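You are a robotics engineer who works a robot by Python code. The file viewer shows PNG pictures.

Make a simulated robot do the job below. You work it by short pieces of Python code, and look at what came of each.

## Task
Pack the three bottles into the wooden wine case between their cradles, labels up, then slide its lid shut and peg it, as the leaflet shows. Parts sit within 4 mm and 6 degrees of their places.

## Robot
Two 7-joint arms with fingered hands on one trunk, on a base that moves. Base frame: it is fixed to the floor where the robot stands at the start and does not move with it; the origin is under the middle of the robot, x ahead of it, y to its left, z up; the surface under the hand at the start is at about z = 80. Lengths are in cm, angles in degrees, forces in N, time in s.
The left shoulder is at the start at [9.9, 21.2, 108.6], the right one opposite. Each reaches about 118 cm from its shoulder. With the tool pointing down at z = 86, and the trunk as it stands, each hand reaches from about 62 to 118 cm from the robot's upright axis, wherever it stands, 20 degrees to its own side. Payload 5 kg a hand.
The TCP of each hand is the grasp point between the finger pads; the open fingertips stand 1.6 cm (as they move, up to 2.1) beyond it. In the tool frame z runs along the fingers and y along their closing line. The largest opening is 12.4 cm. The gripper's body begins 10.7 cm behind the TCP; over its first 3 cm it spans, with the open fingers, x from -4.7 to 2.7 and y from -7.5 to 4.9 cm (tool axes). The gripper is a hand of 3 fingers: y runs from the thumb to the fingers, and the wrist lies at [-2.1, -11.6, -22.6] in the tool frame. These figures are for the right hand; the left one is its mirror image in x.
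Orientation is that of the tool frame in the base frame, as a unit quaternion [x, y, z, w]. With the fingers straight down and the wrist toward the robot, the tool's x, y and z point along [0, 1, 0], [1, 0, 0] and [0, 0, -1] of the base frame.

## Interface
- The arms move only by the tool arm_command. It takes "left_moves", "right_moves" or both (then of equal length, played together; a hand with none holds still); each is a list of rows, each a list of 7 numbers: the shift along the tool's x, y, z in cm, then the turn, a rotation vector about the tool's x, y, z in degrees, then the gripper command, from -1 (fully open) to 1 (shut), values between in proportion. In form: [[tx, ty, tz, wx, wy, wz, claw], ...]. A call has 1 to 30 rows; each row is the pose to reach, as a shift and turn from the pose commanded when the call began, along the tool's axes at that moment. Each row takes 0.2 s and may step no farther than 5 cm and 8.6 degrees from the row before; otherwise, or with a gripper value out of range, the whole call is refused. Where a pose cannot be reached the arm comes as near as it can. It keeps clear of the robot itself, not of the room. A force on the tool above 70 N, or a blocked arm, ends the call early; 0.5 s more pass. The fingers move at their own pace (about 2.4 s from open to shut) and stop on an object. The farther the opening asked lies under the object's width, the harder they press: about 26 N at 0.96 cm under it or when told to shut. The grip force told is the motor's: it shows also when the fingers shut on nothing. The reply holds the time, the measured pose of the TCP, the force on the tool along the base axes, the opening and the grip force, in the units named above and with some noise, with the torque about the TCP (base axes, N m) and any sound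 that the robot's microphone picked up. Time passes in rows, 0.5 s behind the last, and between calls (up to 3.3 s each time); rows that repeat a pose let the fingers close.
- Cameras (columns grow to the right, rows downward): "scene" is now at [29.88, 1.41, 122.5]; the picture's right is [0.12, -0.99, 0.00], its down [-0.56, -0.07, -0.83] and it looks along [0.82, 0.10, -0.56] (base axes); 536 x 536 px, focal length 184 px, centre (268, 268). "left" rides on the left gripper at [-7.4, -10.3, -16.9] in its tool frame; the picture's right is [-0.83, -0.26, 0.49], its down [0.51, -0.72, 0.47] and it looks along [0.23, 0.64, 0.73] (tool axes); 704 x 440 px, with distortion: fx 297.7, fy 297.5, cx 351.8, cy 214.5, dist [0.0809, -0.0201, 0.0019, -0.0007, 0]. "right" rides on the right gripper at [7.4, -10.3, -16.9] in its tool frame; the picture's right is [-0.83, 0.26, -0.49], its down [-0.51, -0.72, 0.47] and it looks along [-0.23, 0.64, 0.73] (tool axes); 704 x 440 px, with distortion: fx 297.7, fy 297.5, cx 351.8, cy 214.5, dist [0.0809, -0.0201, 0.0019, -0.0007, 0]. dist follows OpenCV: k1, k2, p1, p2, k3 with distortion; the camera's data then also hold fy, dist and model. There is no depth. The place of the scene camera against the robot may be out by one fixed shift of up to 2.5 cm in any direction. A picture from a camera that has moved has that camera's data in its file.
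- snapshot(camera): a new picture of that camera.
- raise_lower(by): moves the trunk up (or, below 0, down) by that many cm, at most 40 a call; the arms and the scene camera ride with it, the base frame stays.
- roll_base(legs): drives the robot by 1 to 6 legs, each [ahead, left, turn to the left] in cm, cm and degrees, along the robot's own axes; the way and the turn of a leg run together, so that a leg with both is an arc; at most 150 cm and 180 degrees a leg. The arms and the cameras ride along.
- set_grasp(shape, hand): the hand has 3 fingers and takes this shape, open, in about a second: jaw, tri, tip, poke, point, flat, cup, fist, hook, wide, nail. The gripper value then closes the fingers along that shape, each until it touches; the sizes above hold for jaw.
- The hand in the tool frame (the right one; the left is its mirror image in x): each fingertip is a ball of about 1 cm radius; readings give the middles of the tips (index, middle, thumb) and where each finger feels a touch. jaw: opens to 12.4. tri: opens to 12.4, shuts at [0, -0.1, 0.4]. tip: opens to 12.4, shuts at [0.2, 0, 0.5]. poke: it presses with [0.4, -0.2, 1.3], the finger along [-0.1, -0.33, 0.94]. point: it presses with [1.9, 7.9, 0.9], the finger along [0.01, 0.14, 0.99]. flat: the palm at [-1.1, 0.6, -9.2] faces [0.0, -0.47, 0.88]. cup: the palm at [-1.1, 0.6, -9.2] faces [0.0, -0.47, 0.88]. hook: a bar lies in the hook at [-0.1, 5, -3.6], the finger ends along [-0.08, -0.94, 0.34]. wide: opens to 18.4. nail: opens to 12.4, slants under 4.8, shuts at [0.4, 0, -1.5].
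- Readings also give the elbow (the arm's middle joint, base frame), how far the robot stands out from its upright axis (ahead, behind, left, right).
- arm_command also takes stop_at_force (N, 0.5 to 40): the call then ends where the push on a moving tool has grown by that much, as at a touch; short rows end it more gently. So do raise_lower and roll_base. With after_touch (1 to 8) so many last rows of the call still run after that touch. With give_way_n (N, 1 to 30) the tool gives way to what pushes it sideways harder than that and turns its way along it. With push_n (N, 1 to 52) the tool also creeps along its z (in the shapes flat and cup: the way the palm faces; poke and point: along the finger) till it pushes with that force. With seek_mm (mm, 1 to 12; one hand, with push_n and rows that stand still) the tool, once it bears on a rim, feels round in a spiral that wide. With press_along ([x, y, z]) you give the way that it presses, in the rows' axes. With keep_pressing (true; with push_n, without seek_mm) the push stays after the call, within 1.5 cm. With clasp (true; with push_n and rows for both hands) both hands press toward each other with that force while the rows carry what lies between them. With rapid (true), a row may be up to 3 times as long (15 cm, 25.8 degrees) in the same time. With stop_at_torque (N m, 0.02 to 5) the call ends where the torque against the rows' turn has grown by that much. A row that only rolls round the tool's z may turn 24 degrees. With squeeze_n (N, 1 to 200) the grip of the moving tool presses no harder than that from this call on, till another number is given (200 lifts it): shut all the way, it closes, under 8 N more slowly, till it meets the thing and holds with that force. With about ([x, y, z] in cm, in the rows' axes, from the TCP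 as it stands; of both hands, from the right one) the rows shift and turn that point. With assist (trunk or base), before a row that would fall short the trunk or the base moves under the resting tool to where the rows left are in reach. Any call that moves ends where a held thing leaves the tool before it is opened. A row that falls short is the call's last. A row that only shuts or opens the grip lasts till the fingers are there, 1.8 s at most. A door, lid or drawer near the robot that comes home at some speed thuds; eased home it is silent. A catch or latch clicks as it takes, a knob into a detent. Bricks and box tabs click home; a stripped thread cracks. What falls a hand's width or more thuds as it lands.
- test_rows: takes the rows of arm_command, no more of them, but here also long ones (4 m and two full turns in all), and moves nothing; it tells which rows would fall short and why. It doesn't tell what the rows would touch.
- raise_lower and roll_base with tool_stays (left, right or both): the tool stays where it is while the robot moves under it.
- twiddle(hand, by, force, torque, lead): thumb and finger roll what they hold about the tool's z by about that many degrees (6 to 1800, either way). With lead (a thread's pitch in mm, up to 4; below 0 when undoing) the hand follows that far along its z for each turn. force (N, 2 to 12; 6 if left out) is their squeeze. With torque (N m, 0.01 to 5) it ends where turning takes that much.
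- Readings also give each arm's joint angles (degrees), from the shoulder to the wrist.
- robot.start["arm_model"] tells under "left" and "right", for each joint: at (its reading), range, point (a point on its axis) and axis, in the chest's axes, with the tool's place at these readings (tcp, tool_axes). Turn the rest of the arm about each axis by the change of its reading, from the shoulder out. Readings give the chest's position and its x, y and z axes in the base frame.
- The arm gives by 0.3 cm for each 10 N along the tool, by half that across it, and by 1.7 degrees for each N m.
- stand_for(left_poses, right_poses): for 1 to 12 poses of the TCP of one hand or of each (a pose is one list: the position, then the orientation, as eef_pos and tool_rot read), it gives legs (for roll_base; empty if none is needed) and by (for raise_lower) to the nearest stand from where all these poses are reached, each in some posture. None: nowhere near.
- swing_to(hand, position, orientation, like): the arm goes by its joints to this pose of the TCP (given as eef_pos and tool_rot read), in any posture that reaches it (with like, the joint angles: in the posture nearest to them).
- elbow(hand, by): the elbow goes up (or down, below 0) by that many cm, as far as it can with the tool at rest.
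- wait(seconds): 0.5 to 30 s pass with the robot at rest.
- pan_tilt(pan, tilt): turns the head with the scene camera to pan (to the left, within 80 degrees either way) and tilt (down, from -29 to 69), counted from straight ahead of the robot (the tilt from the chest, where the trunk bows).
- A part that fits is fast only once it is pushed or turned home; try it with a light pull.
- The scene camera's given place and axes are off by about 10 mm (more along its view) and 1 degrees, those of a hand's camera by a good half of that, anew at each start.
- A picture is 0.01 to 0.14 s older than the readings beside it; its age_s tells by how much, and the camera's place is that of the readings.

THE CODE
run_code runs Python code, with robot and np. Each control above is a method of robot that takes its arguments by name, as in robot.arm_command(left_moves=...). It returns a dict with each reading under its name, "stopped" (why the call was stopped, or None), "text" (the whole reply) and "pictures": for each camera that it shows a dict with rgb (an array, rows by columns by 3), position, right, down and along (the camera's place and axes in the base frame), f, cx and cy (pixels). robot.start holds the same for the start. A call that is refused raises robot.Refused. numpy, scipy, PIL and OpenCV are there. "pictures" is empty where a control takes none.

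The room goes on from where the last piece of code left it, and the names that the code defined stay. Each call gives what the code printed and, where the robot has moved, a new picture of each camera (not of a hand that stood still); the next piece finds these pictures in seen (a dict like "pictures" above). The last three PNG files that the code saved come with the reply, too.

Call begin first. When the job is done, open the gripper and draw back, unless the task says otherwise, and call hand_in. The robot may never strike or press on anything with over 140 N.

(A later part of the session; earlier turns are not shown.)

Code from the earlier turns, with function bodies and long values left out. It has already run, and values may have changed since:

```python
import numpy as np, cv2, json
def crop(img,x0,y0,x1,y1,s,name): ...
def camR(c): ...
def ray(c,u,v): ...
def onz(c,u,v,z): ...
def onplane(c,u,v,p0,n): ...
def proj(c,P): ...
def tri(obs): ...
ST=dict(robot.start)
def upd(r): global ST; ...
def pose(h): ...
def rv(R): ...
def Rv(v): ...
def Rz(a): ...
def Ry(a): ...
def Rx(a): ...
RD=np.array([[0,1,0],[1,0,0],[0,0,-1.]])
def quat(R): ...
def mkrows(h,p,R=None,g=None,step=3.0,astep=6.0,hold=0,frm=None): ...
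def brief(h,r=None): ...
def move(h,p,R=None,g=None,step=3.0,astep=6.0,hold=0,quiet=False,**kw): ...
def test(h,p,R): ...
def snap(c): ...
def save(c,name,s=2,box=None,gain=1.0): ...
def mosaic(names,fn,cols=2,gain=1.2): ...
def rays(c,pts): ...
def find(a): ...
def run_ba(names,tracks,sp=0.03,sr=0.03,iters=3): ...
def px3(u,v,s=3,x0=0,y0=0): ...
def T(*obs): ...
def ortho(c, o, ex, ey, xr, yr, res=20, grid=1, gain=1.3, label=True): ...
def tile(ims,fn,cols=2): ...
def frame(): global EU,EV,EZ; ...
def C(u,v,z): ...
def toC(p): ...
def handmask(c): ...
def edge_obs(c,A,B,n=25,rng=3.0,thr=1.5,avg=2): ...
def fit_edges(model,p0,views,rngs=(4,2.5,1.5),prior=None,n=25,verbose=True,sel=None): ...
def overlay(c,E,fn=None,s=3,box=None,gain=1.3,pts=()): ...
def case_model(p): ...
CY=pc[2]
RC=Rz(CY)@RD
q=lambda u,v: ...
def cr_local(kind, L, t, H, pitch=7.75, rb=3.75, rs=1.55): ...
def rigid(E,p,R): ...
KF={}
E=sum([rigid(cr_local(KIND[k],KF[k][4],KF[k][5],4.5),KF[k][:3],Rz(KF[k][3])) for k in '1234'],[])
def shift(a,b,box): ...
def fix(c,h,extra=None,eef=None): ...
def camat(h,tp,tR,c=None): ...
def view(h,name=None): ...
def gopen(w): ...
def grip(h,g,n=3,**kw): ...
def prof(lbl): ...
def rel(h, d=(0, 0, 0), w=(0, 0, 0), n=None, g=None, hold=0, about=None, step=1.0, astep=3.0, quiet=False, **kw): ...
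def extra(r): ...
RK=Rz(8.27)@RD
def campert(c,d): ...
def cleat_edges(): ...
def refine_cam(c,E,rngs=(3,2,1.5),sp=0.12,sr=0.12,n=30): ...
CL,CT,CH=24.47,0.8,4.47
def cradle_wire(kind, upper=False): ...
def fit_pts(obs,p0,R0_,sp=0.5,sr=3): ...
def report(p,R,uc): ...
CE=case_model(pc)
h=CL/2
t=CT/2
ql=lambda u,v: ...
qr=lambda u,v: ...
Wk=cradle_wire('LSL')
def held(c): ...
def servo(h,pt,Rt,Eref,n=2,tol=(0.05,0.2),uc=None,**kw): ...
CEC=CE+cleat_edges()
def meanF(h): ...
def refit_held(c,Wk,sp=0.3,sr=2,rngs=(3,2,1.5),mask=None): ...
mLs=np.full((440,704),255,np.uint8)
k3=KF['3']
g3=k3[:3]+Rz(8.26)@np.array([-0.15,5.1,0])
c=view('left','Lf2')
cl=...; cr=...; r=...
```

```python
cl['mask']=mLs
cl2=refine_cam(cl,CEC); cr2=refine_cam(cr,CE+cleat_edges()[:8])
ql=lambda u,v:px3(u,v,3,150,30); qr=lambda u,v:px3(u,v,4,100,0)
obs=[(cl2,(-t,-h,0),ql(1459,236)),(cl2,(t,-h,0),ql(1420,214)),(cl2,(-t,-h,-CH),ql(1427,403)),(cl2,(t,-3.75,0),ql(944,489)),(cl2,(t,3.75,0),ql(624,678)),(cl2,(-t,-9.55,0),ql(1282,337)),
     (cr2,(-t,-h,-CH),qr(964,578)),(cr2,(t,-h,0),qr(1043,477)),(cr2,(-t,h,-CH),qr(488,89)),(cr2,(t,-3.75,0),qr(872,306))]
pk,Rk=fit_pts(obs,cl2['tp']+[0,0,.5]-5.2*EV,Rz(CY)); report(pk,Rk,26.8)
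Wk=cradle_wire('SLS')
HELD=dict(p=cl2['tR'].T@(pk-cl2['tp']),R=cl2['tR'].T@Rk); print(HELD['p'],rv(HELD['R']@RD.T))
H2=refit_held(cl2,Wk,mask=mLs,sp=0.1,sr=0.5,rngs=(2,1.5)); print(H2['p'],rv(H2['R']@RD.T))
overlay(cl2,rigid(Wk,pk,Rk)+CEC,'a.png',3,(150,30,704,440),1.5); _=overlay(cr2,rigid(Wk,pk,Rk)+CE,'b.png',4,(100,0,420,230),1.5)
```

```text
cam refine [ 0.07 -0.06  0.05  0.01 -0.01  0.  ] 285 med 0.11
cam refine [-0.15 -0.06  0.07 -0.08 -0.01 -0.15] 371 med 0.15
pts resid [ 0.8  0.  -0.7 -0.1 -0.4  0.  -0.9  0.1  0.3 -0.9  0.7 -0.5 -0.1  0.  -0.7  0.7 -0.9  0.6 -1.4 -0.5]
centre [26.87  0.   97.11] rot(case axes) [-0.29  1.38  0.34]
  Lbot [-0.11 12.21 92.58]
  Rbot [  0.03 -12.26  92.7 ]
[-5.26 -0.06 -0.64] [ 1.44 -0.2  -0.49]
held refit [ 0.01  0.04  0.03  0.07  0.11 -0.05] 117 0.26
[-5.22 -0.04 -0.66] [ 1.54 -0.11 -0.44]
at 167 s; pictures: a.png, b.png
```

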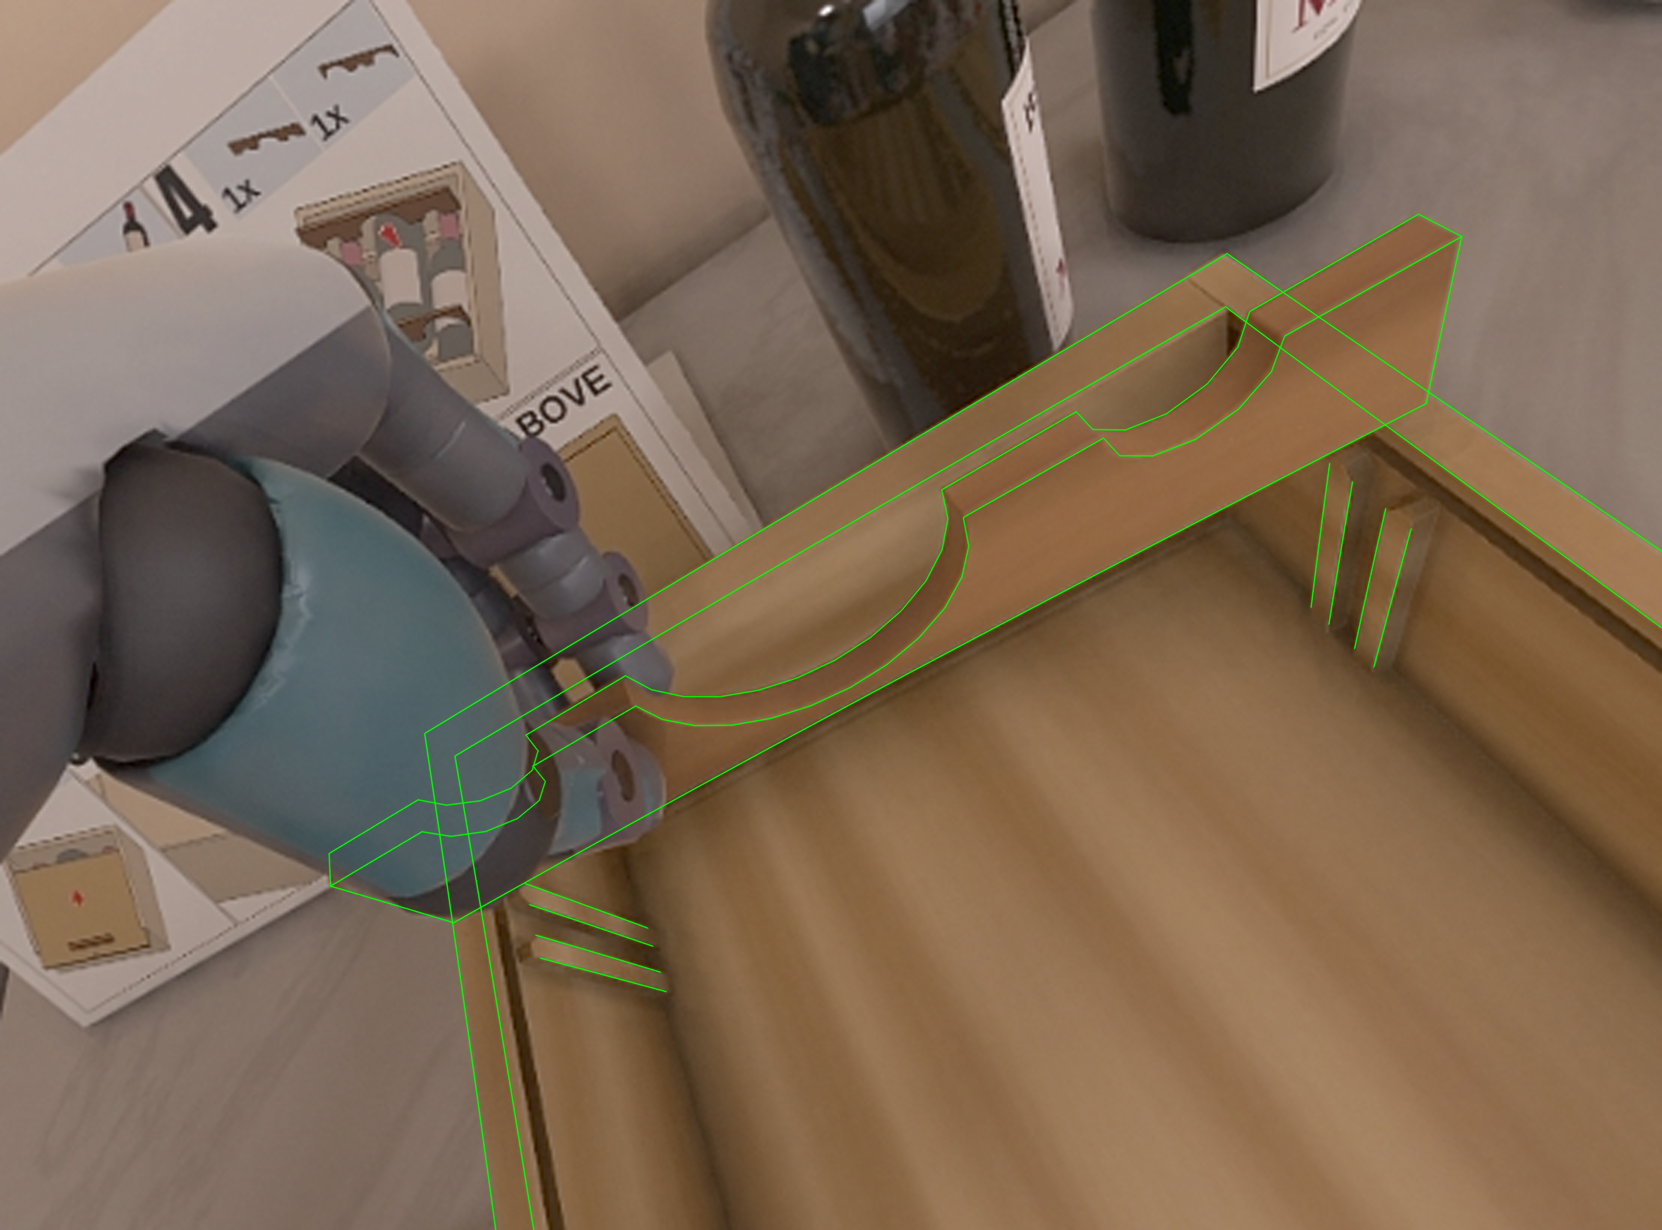

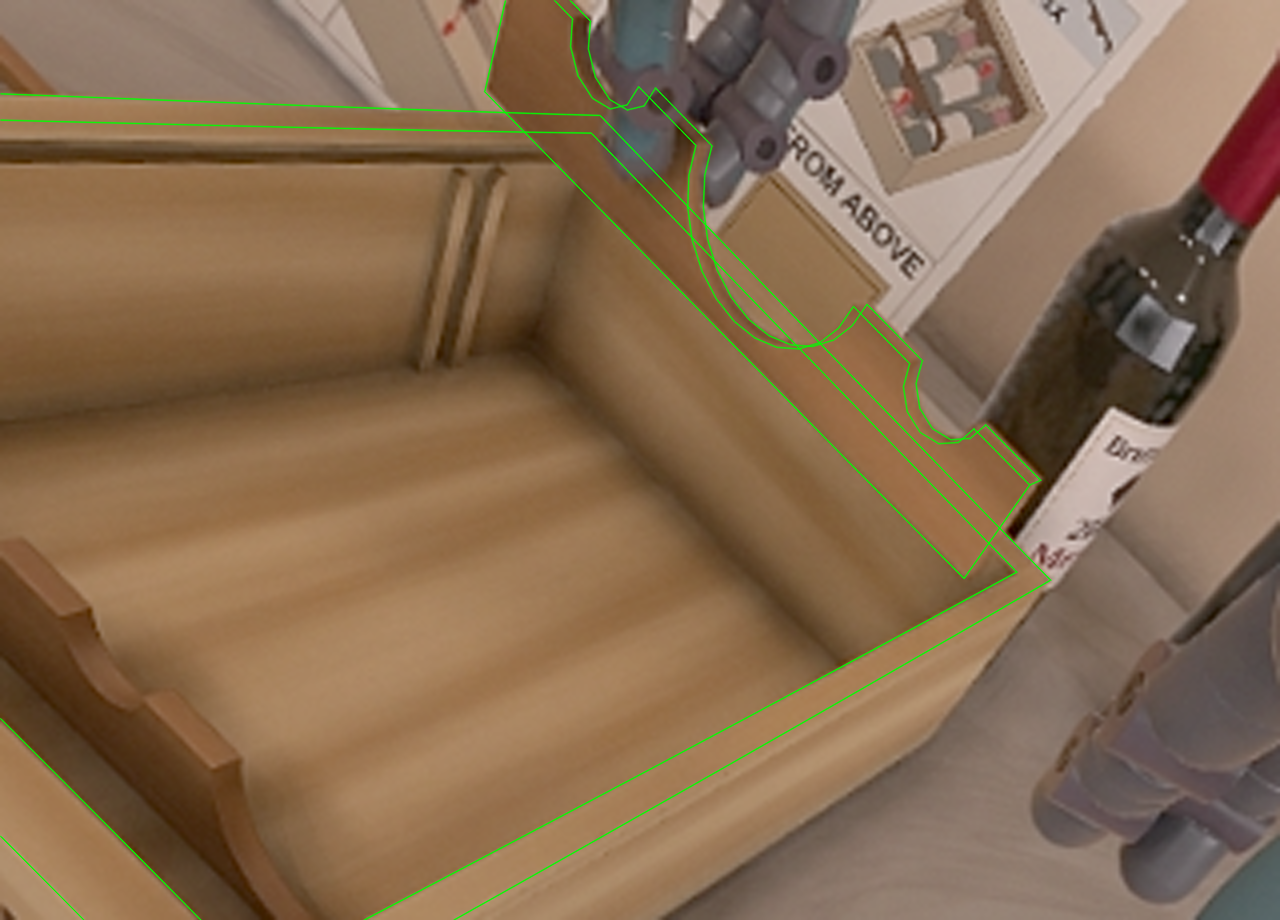

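```python
HELD=H2
_view=view
def view(h,name=None):
    c=_view(h,name)
    if ST[h+'_opening']<3.5: c['mask']=mLs if h=='left' else mLs[:,::-1].copy()
    return c
def insert(h,uc,zs,Eref=None,F=3):
    Eref=Eref or CEC
    for zb in zs:
        c=refine_cam(view(h),Eref); p,R=held(c); pt=C(uc,0,zb+CH); d=pt-p; w=rv(Rz(CY)@R.T)
        print('before: off',Rz(CY).T@-d,Rz(CY).T@-w)
        dl=d*[1,1,0]
        if np.abs(dl).max()>0.05 or np.abs(w).max()>0.3:
            rel(h,dl*0.8,w*0.8,about=p+(pose(h)[0]-c['tp']),hold=1,quiet=True)
        r=rel(h,d*[0,0,1],step=0.25,hold=3,stop_at_force=F); print('   meanF',meanF(h))
        if r['stopped']: upd(robot.wait(seconds=0.5)); break
    c=refine_cam(view(h),Eref); p,R=held(c); report(p,R,uc); return c,r
c=servo('left',C(26.8,0,91.5+CH),Rz(CY),CEC,2)
c,r=insert('left',26.8,[90.4,88.8])
_=overlay(c,rigid(Wk,*held(c)),'a.png',3,(150,30,704,440),1.5)
```

```text
cam refine [ 0.07 -0.06  0.05  0.01 -0.01  0.  ] 286 med 0.11
 off [0.08 0.04 1.17] [-0.2   1.48  0.29]
left t 168.0 p [79.62 19.22 95.51] F [0.1, -0.2, 0.0] T [0.0, 0.02, 0.02] open 0.2 gf 14.9 stop: None
cam refine [ 0.   -0.01 -0.04  0.02  0.05 -0.06] 274 med 0.1
 off [ 0.04 -0.04  0.09] [0.02 0.15 0.33]
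left t 168.7 p [79.51 19.37 95.32] F [-1.1, 0.2, -0.6] T [0.0, 0.02, -0.02] open 0.2 gf 14.9 stop: None
cam refine [-0.   -0.06 -0.04 -0.01  0.06  0.01] 275 med 0.12
 off [-0.01  0.04 -0.04] [ 0.09 -0.38 -0.21]
cam refine [-0.   -0.06 -0.04 -0.01  0.06  0.  ] 275 med 0.11
before: off [-0.01  0.04  1.06] [ 0.09 -0.38 -0.21]
left t 171.0 p [79.54 19.35 94.31] F [-1.3, -0.2, -0.4] T [0.02, -0.01, -0.02] open 0.29 gf 15.3 stop: None
   meanF [-0.08, -0.05, 0.07]
cam refine [ 0.04 -0.01 -0.06 -0.01  0.04 -0.01] 254 med 0.11
before: off [ 0.   -0.03  1.65] [ 0.1   0.18 -0.2 ]
left t 173.2 p [79.48 19.32 92.63] F [-0.1, -0.6, 0.5] T [-0.01, -0.01, 0.01] open 0.3 gf 14.6 stop: None
   meanF [-0.36, -0.04, -0.03]
cam refine [ 0.07 -0.02 -0.03 -0.    0.04 -0.05] 220 med 0.13
centre [26.79 -0.03 93.28] rot(case axes) [ 0.11  0.18 -0.15]
  Lbot [ 0.01 12.21 88.83]
  Rbot [ -0.05 -12.26  88.79]
at 173 s; pictures: scene, left, a.png
```

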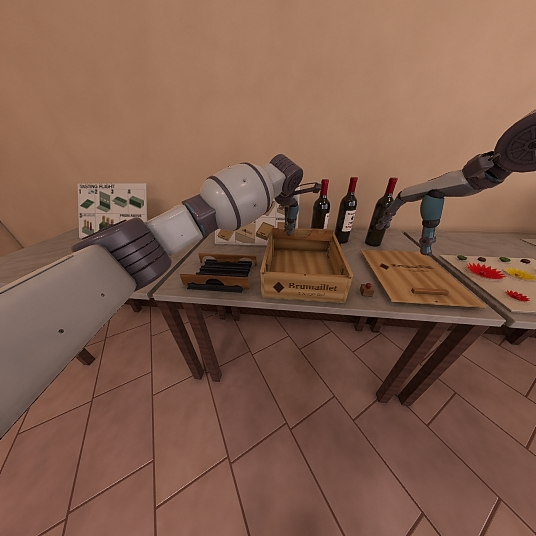

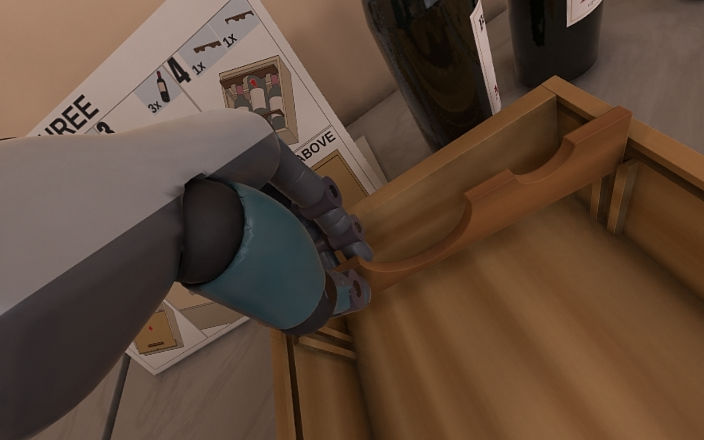

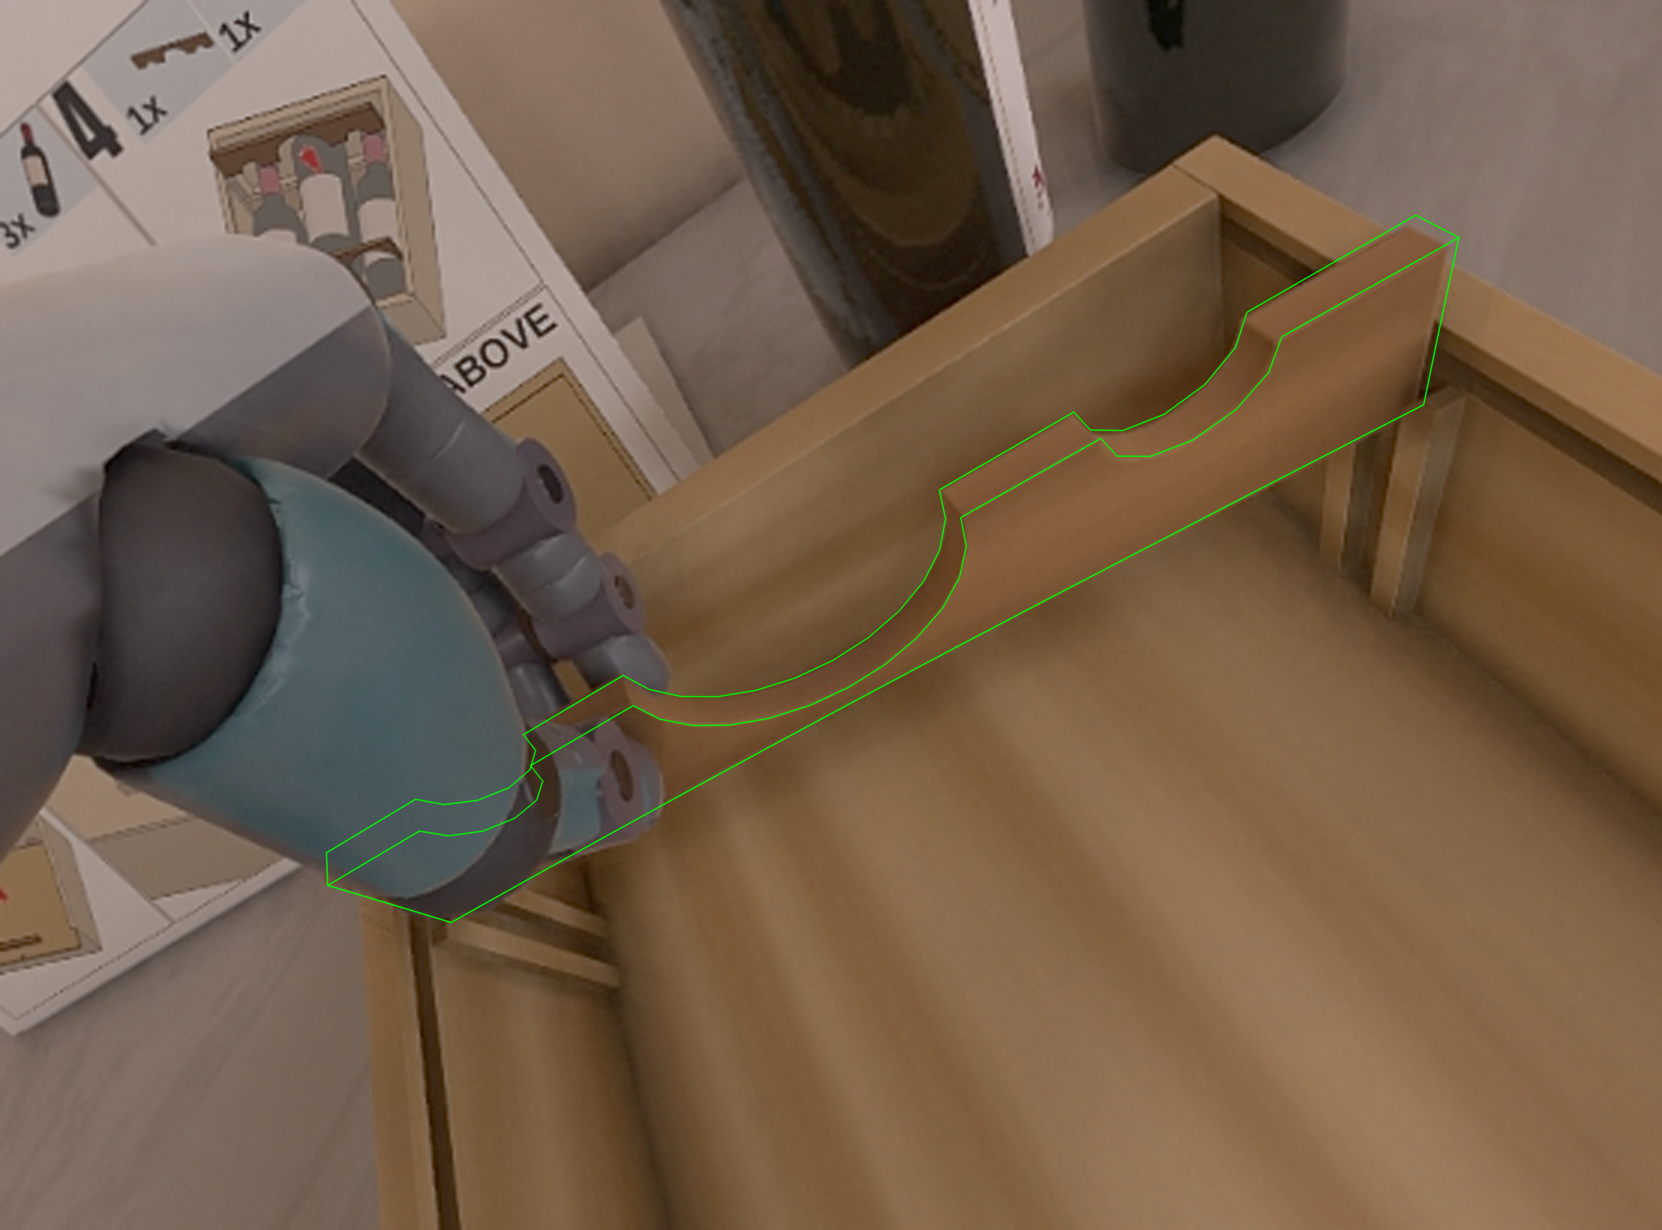

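```python
r=rel('left',[0,0,-3.0],step=0.3,hold=3,stop_at_force=3); print(meanF('left'),ST['left_elbow'])
if not r['stopped']:
    r=upd(robot.elbow(hand='left',by=8)); brief('left',r); print(ST['left_elbow'])
    grip('left',1,2,squeeze_n=5)
    p,R=pose('left')
    r=rel('left',[0,0,-0.6],-19*EV,about=p+R@np.array([0,0,0.45]),astep=1.5,hold=3,stop_at_force=4); print(meanF('left'),ST['left_elbow']); extra(r)
save(view('left'),'a.png',3,(150,30,704,440),1.5); save(view('right'),'b.png',4,(0,0,420,230),1.5)
```

```text
left t 176.2 p [79.58 19.41 89.5 ] F [0.7, -0.3, -0.8] T [0.0, -0.04, 0.02] open 0.3 gf 15.3 stop: None
[-0.17, 0.25, -0.35] [30.15, 42.29, 103.99]
left t 177.5 p [79.62 19.33 89.54] F [0.1, 0.3, -0.1] T [0.02, -0.02, 0.04] open 0.09 gf 15.2 stop: None
[29.92, 43.3, 111.76]
left t 181.7 p [79.51 19.34 89.11] F [-1.8, 0.7, 0.4] T [-0.03, 0.12, 0.04] open 0.32 gf 5.3 stop: None
[-1.56, -0.01, -0.14] [27.48, 48.14, 110.11]
  | left_mean force: [-1.56, -0.01, -0.14]
  | left_fingertips: [[-1.15, 1.17, 0.51], [1.16, 1.17, 0.39], [0.01, -1.29, 0.42]]
  | left_touch: [[-1.15, 0.48, 0.26], [1.23, 0.45, 0.31], [-0.01, -0.51, 0.53]]
  | right_mean force: [0.03, -0.07, -0.25]
  | right_fingertips: [[0.88, 7.12, 0.45], [-1.61, 7.19, 0.5], [-0.07, -7.2, 0.2]]
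at 182 s; pictures: scene, left, a.png, b.png
```

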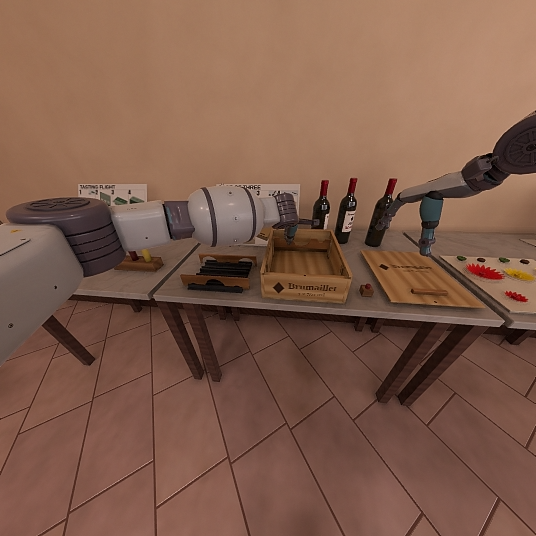

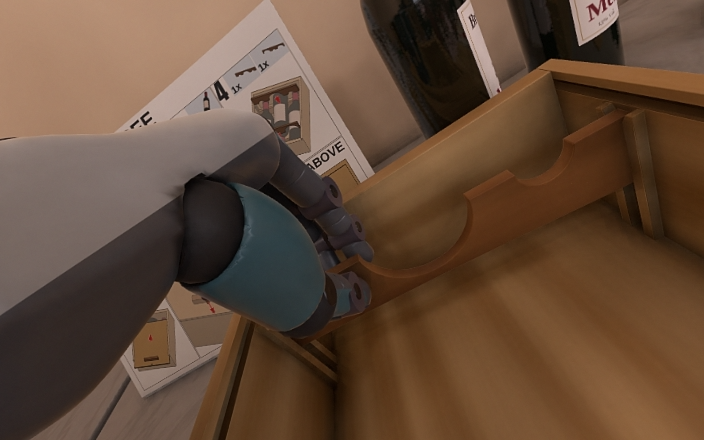

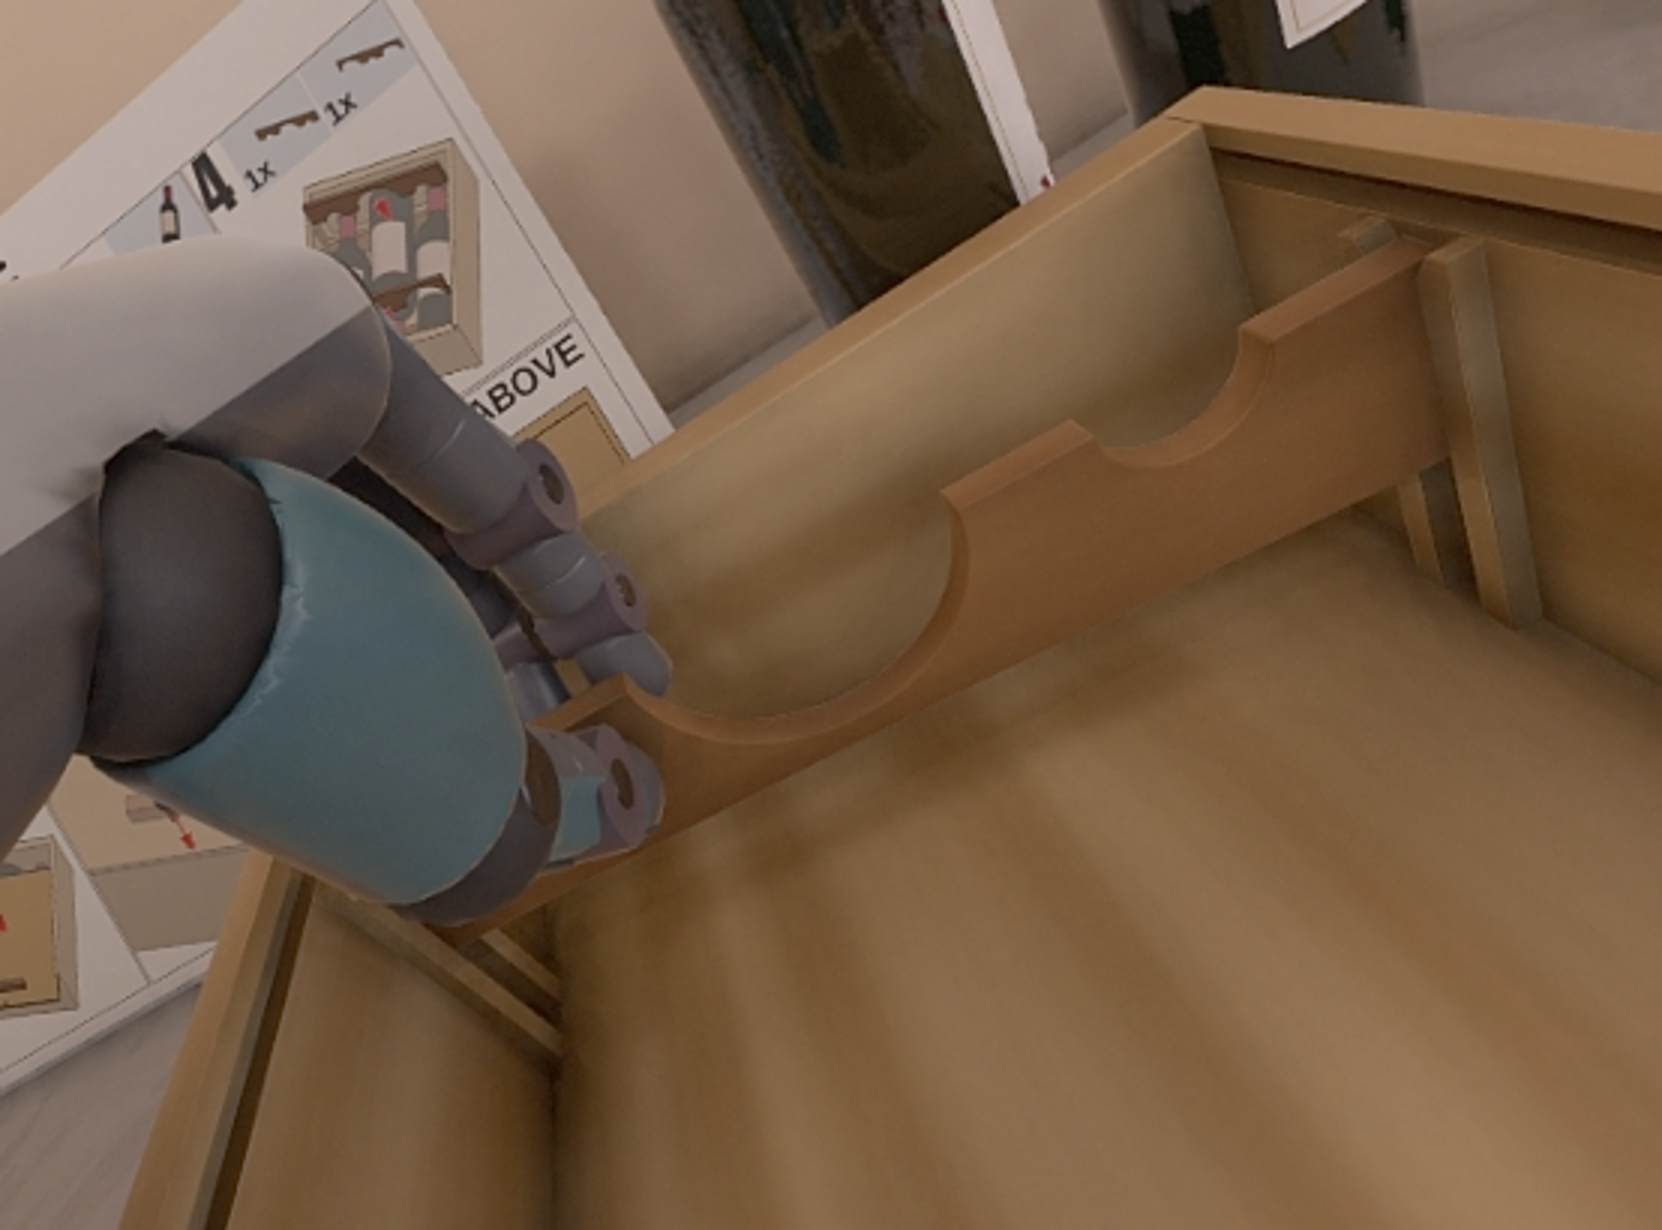

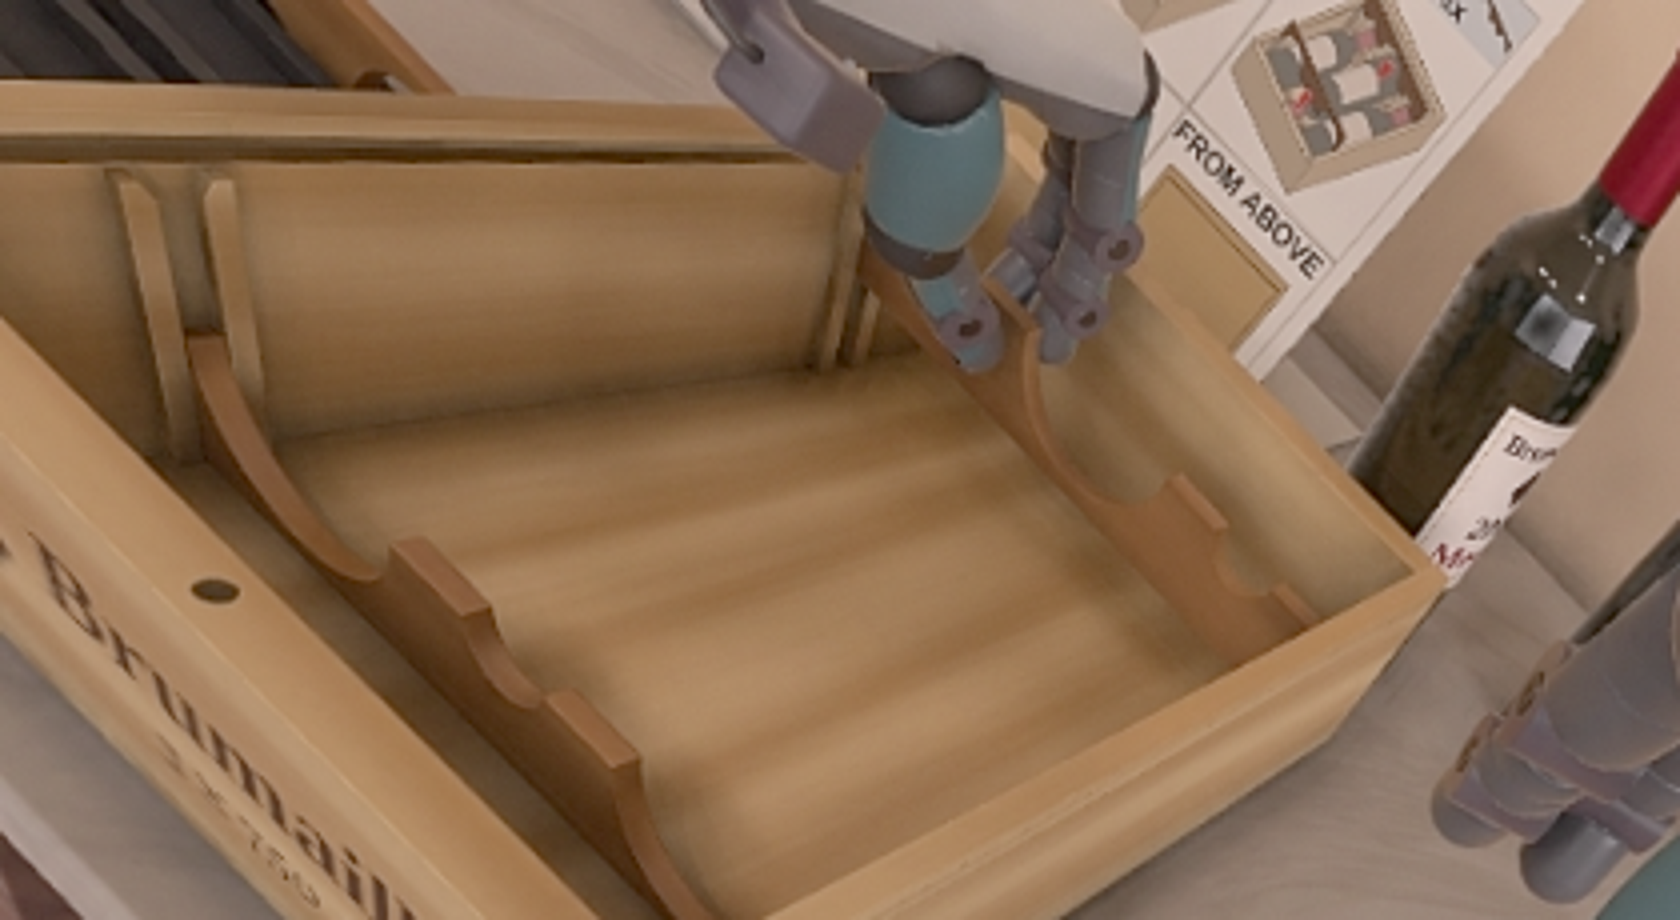

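```python
rel('left',-0.1*EU,hold=3); print(meanF('left'))
r=rel('left',[0,0,-4.8],step=0.25,hold=3,stop_at_force=3); print(meanF('left'),ST['left_elbow']); extra(r)
r=upd(robot.wait(seconds=0.5)); extra(r)
c=refine_cam(view('left'),CEC); overlay(c,rigid(Wk,C(26.8,0,80.8+CH),Rz(CY)),'a.png',3,(150,30,704,440),1.5); save(view('right'),'b.png',4,(0,0,420,230),1.5)
```

```text
left t 182.6 p [79.35 19.31 88.99] F [-0.1, 0.0, 0.1] T [0.0, 0.04, -0.03] open 0.3 gf 4.7 stop: None
[1.08, 0.72, 0.14]
left t 184.8 p [79.24 19.38 87.52] F [-0.2, 2.2, -0.1] T [-0.02, -0.01, 0.05] open 0.22 gf 5.2 stop: stopped in row 9 (left hand): the force on the tool changed by as much as was asked; the commanded pose now lies on the row's line, as far along as the tool got
[1.08, 0.72, 0.14] [27.65, 47.99, 108.93]
  | left_fingertips: [[-1.15, 1.17, 0.51], [1.16, 1.3, 0.55], [-0.08, -1.33, 0.45]]
  | left_touch: [[-1.17, 0.53, 0.3], [1.2, 0.45, 0.28], [-0.07, -0.53, 0.7]]
  | right_fingertips: [[0.88, 7.12, 0.45], [-1.61, 7.19, 0.5], [-0.07, -7.2, 0.2]]
  | stopped in row 9 (left hand): the force on the tool changed by as much as was asked; the commanded pose now lies on the row's line, as far along as the tool got
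  | left_mean force: [-0.36, 2.67, 0.3]
  | left_fingertips: [[-1.15, 1.17, 0.51], [1.16, 1.3, 0.55], [-0.08, -1.33, 0.45]]
  | left_touch: [[-1.23, 0.54, 0.37], [1.17, 0.44, 0.34], [-0.09, -0.5, 0.64]]
  | right_mean force: [0.14, 0.11, -0.08]
  | right_fingertips: [[0.88, 7.12, 0.45], [-1.61, 7.19, 0.5], [-0.07, -7.2, 0.2]]
cam refine [-0.02 -0.09  0.03  0.02  0.01 -0.04] 153 med 0.15
at 185 s; pictures: scene, left, a.png, b.png
```

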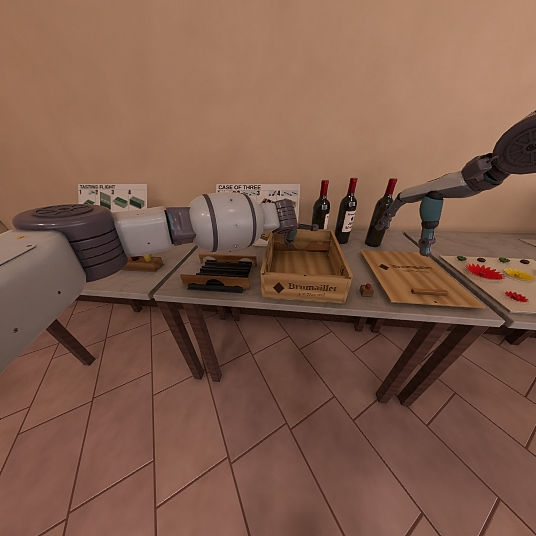

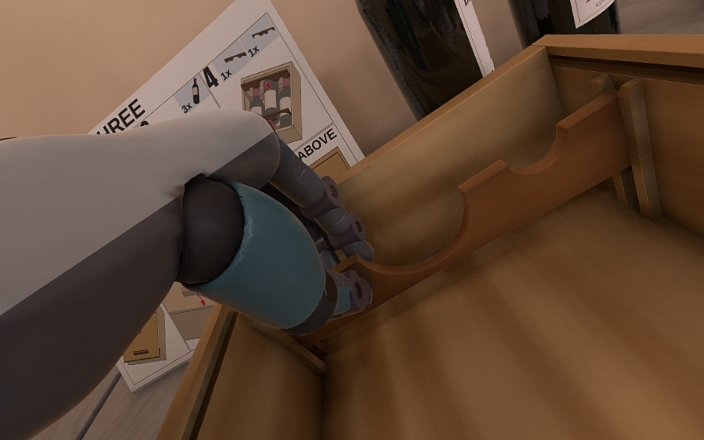

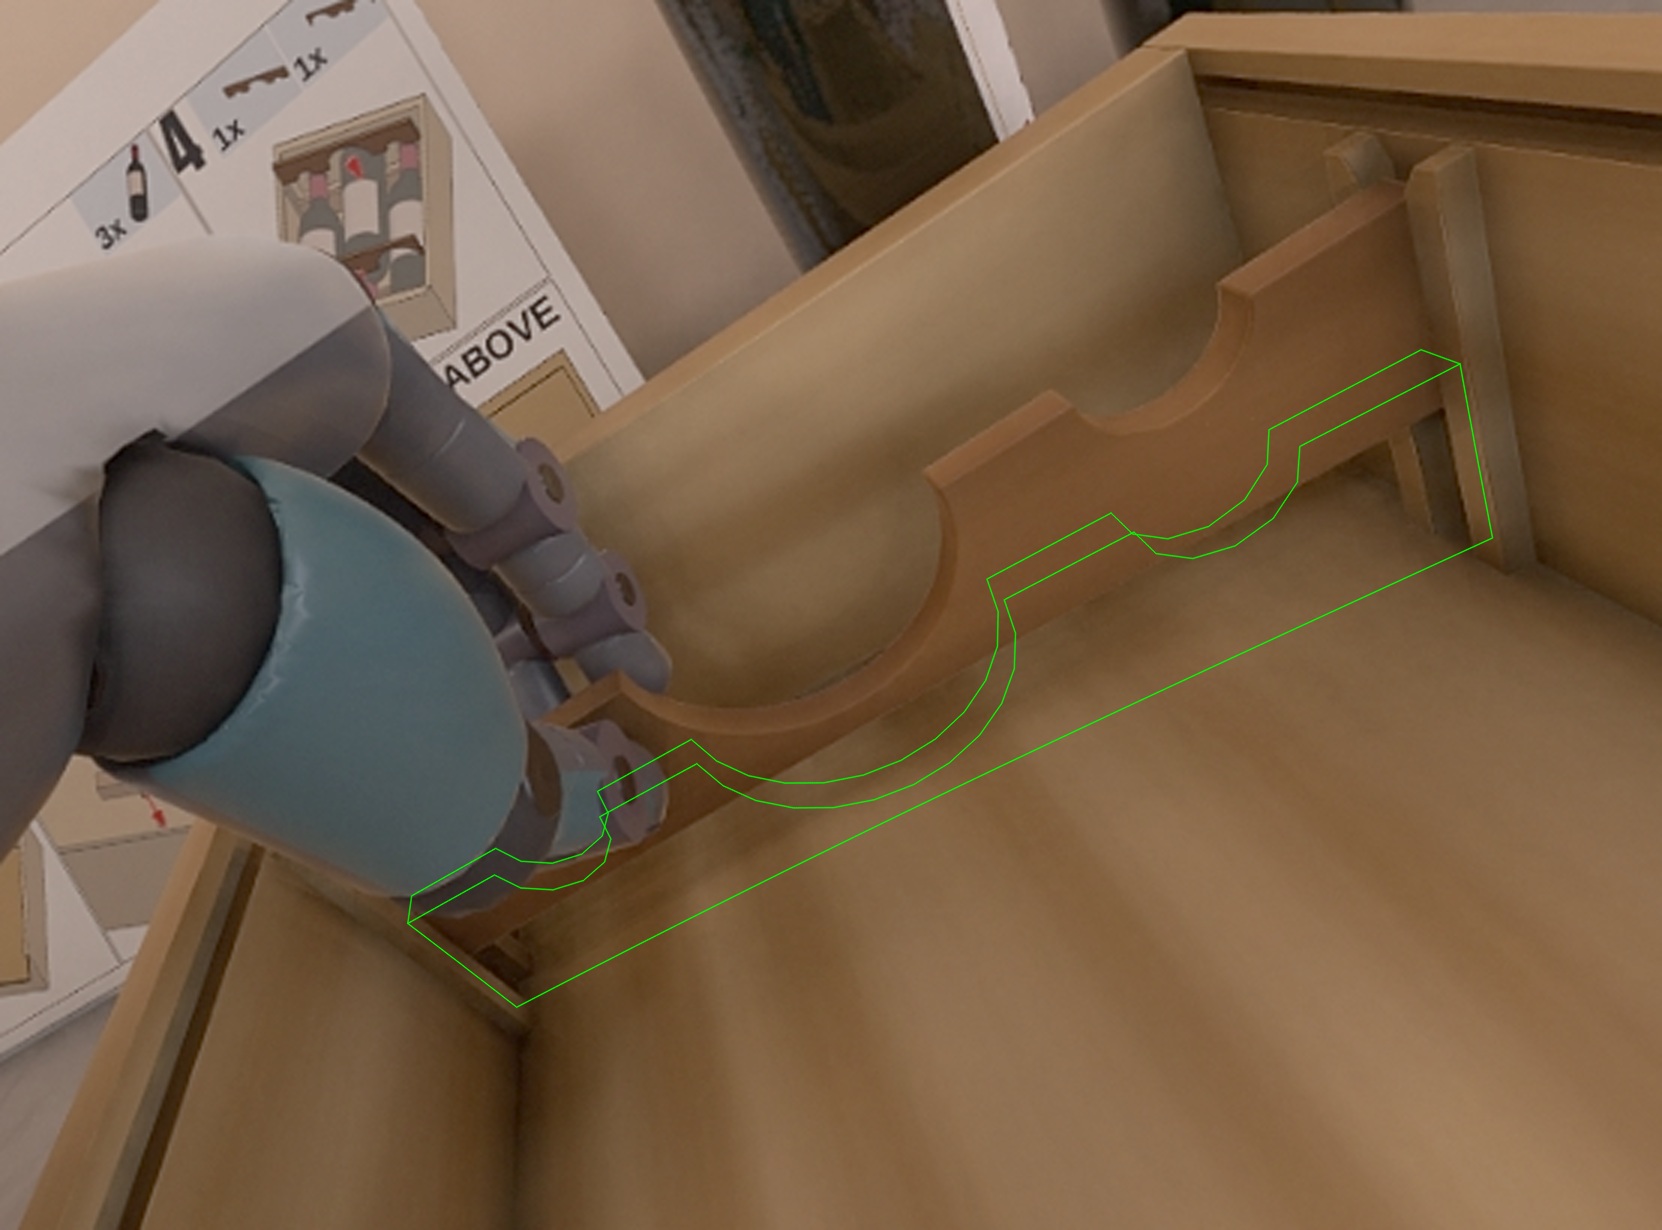

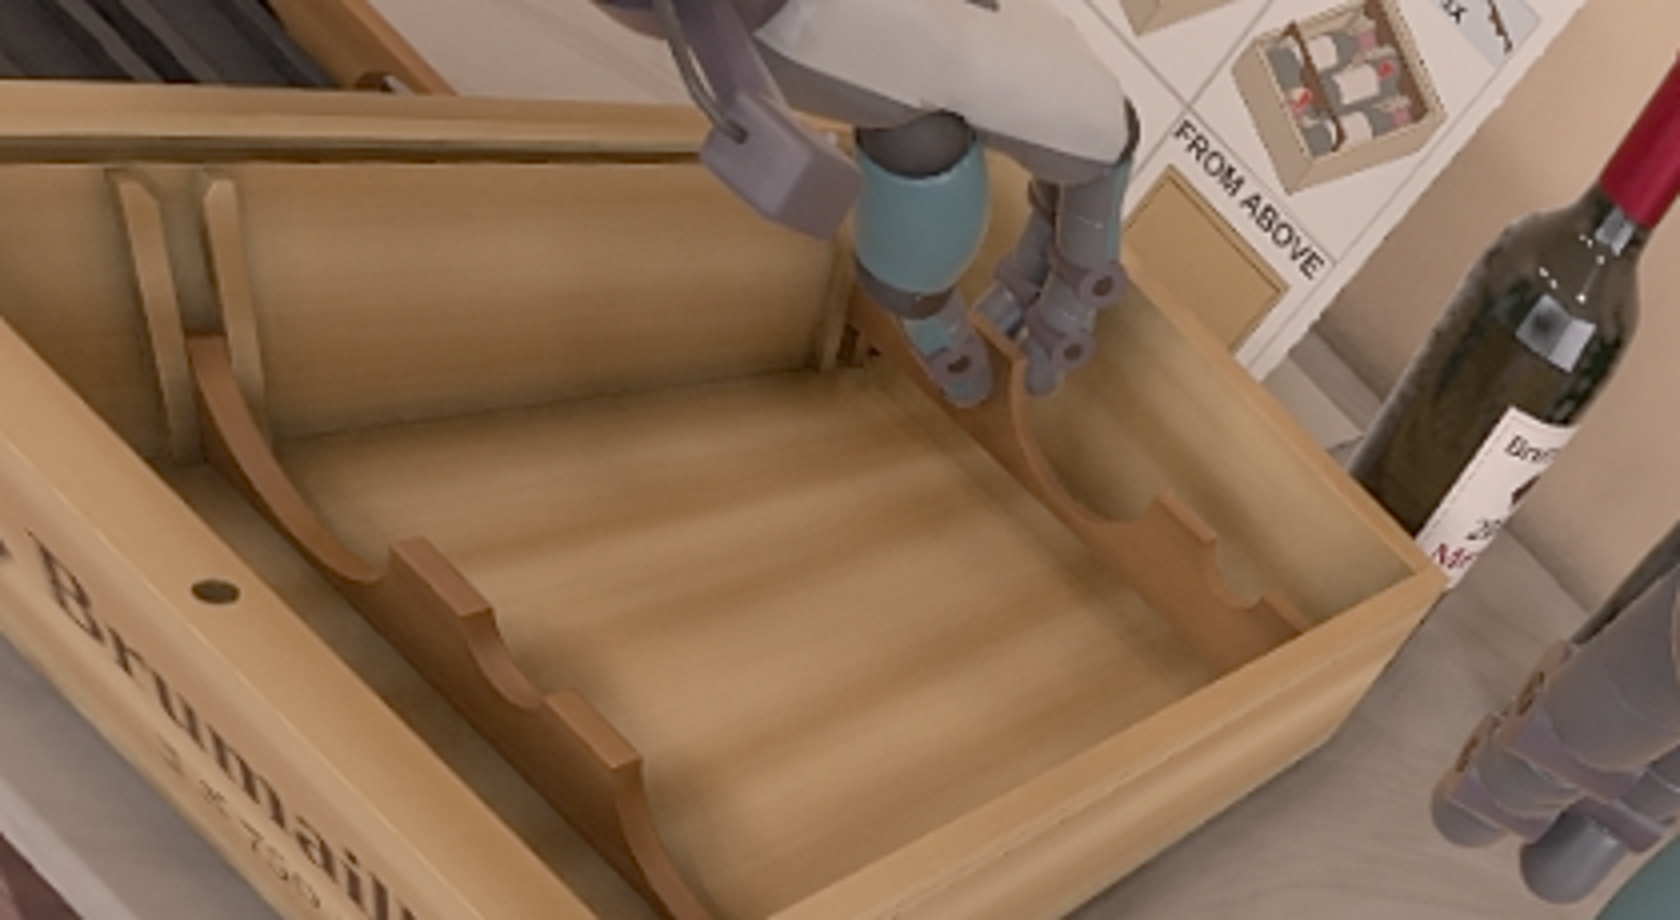

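```python
rel('left',0.15*EV+0.04*EU,hold=3); print(meanF('left'))
r=rel('left',[0,0,0],3*EU,astep=0.75,hold=3,stop_at_force=4); print(meanF('left'))
def fit_slot(c,Wk,uc,z0,tilt0=0,rngs=(6,4,2,1.5)):
    mod=lambda p:rigid(Wk,C(uc+p[0],p[1],p[2]),Rz(CY)@Rx(p[3]))
    return fit_edges(mod,[0,0,z0,tilt0],[c],rngs,prior=[.05,.1,3,5],n=4,verbose=False),mod
c=refine_cam(view('left'),CEC); pf,mod=fit_slot(c,Wk,26.8,88.1,-1); print(pf)
_=overlay(c,mod(pf),'a.png',3,(150,30,704,440),1.5)
```

```text
left t 186.2 p [79.25 19.38 87.51] F [0.3, 0.2, -0.1] T [-0.04, 0.02, 0.02] open 0.29 gf 5.0 stop: None
[-0.22, 1.46, -0.24]
left t 188.0 p [79.24 19.41 87.47] F [0.6, -1.0, -0.1] T [-0.06, 0.03, 0.04] open 0.29 gf 5.1 stop: None
[0.74, -1.6, -0.57]
cam refine [ 0.   -0.1   0.02 -0.02 -0.01 -0.01] 158 med 0.16
[-0.12  0.12 88.33 -2.41]
at 188 s; pictures: scene, left, a.png
```

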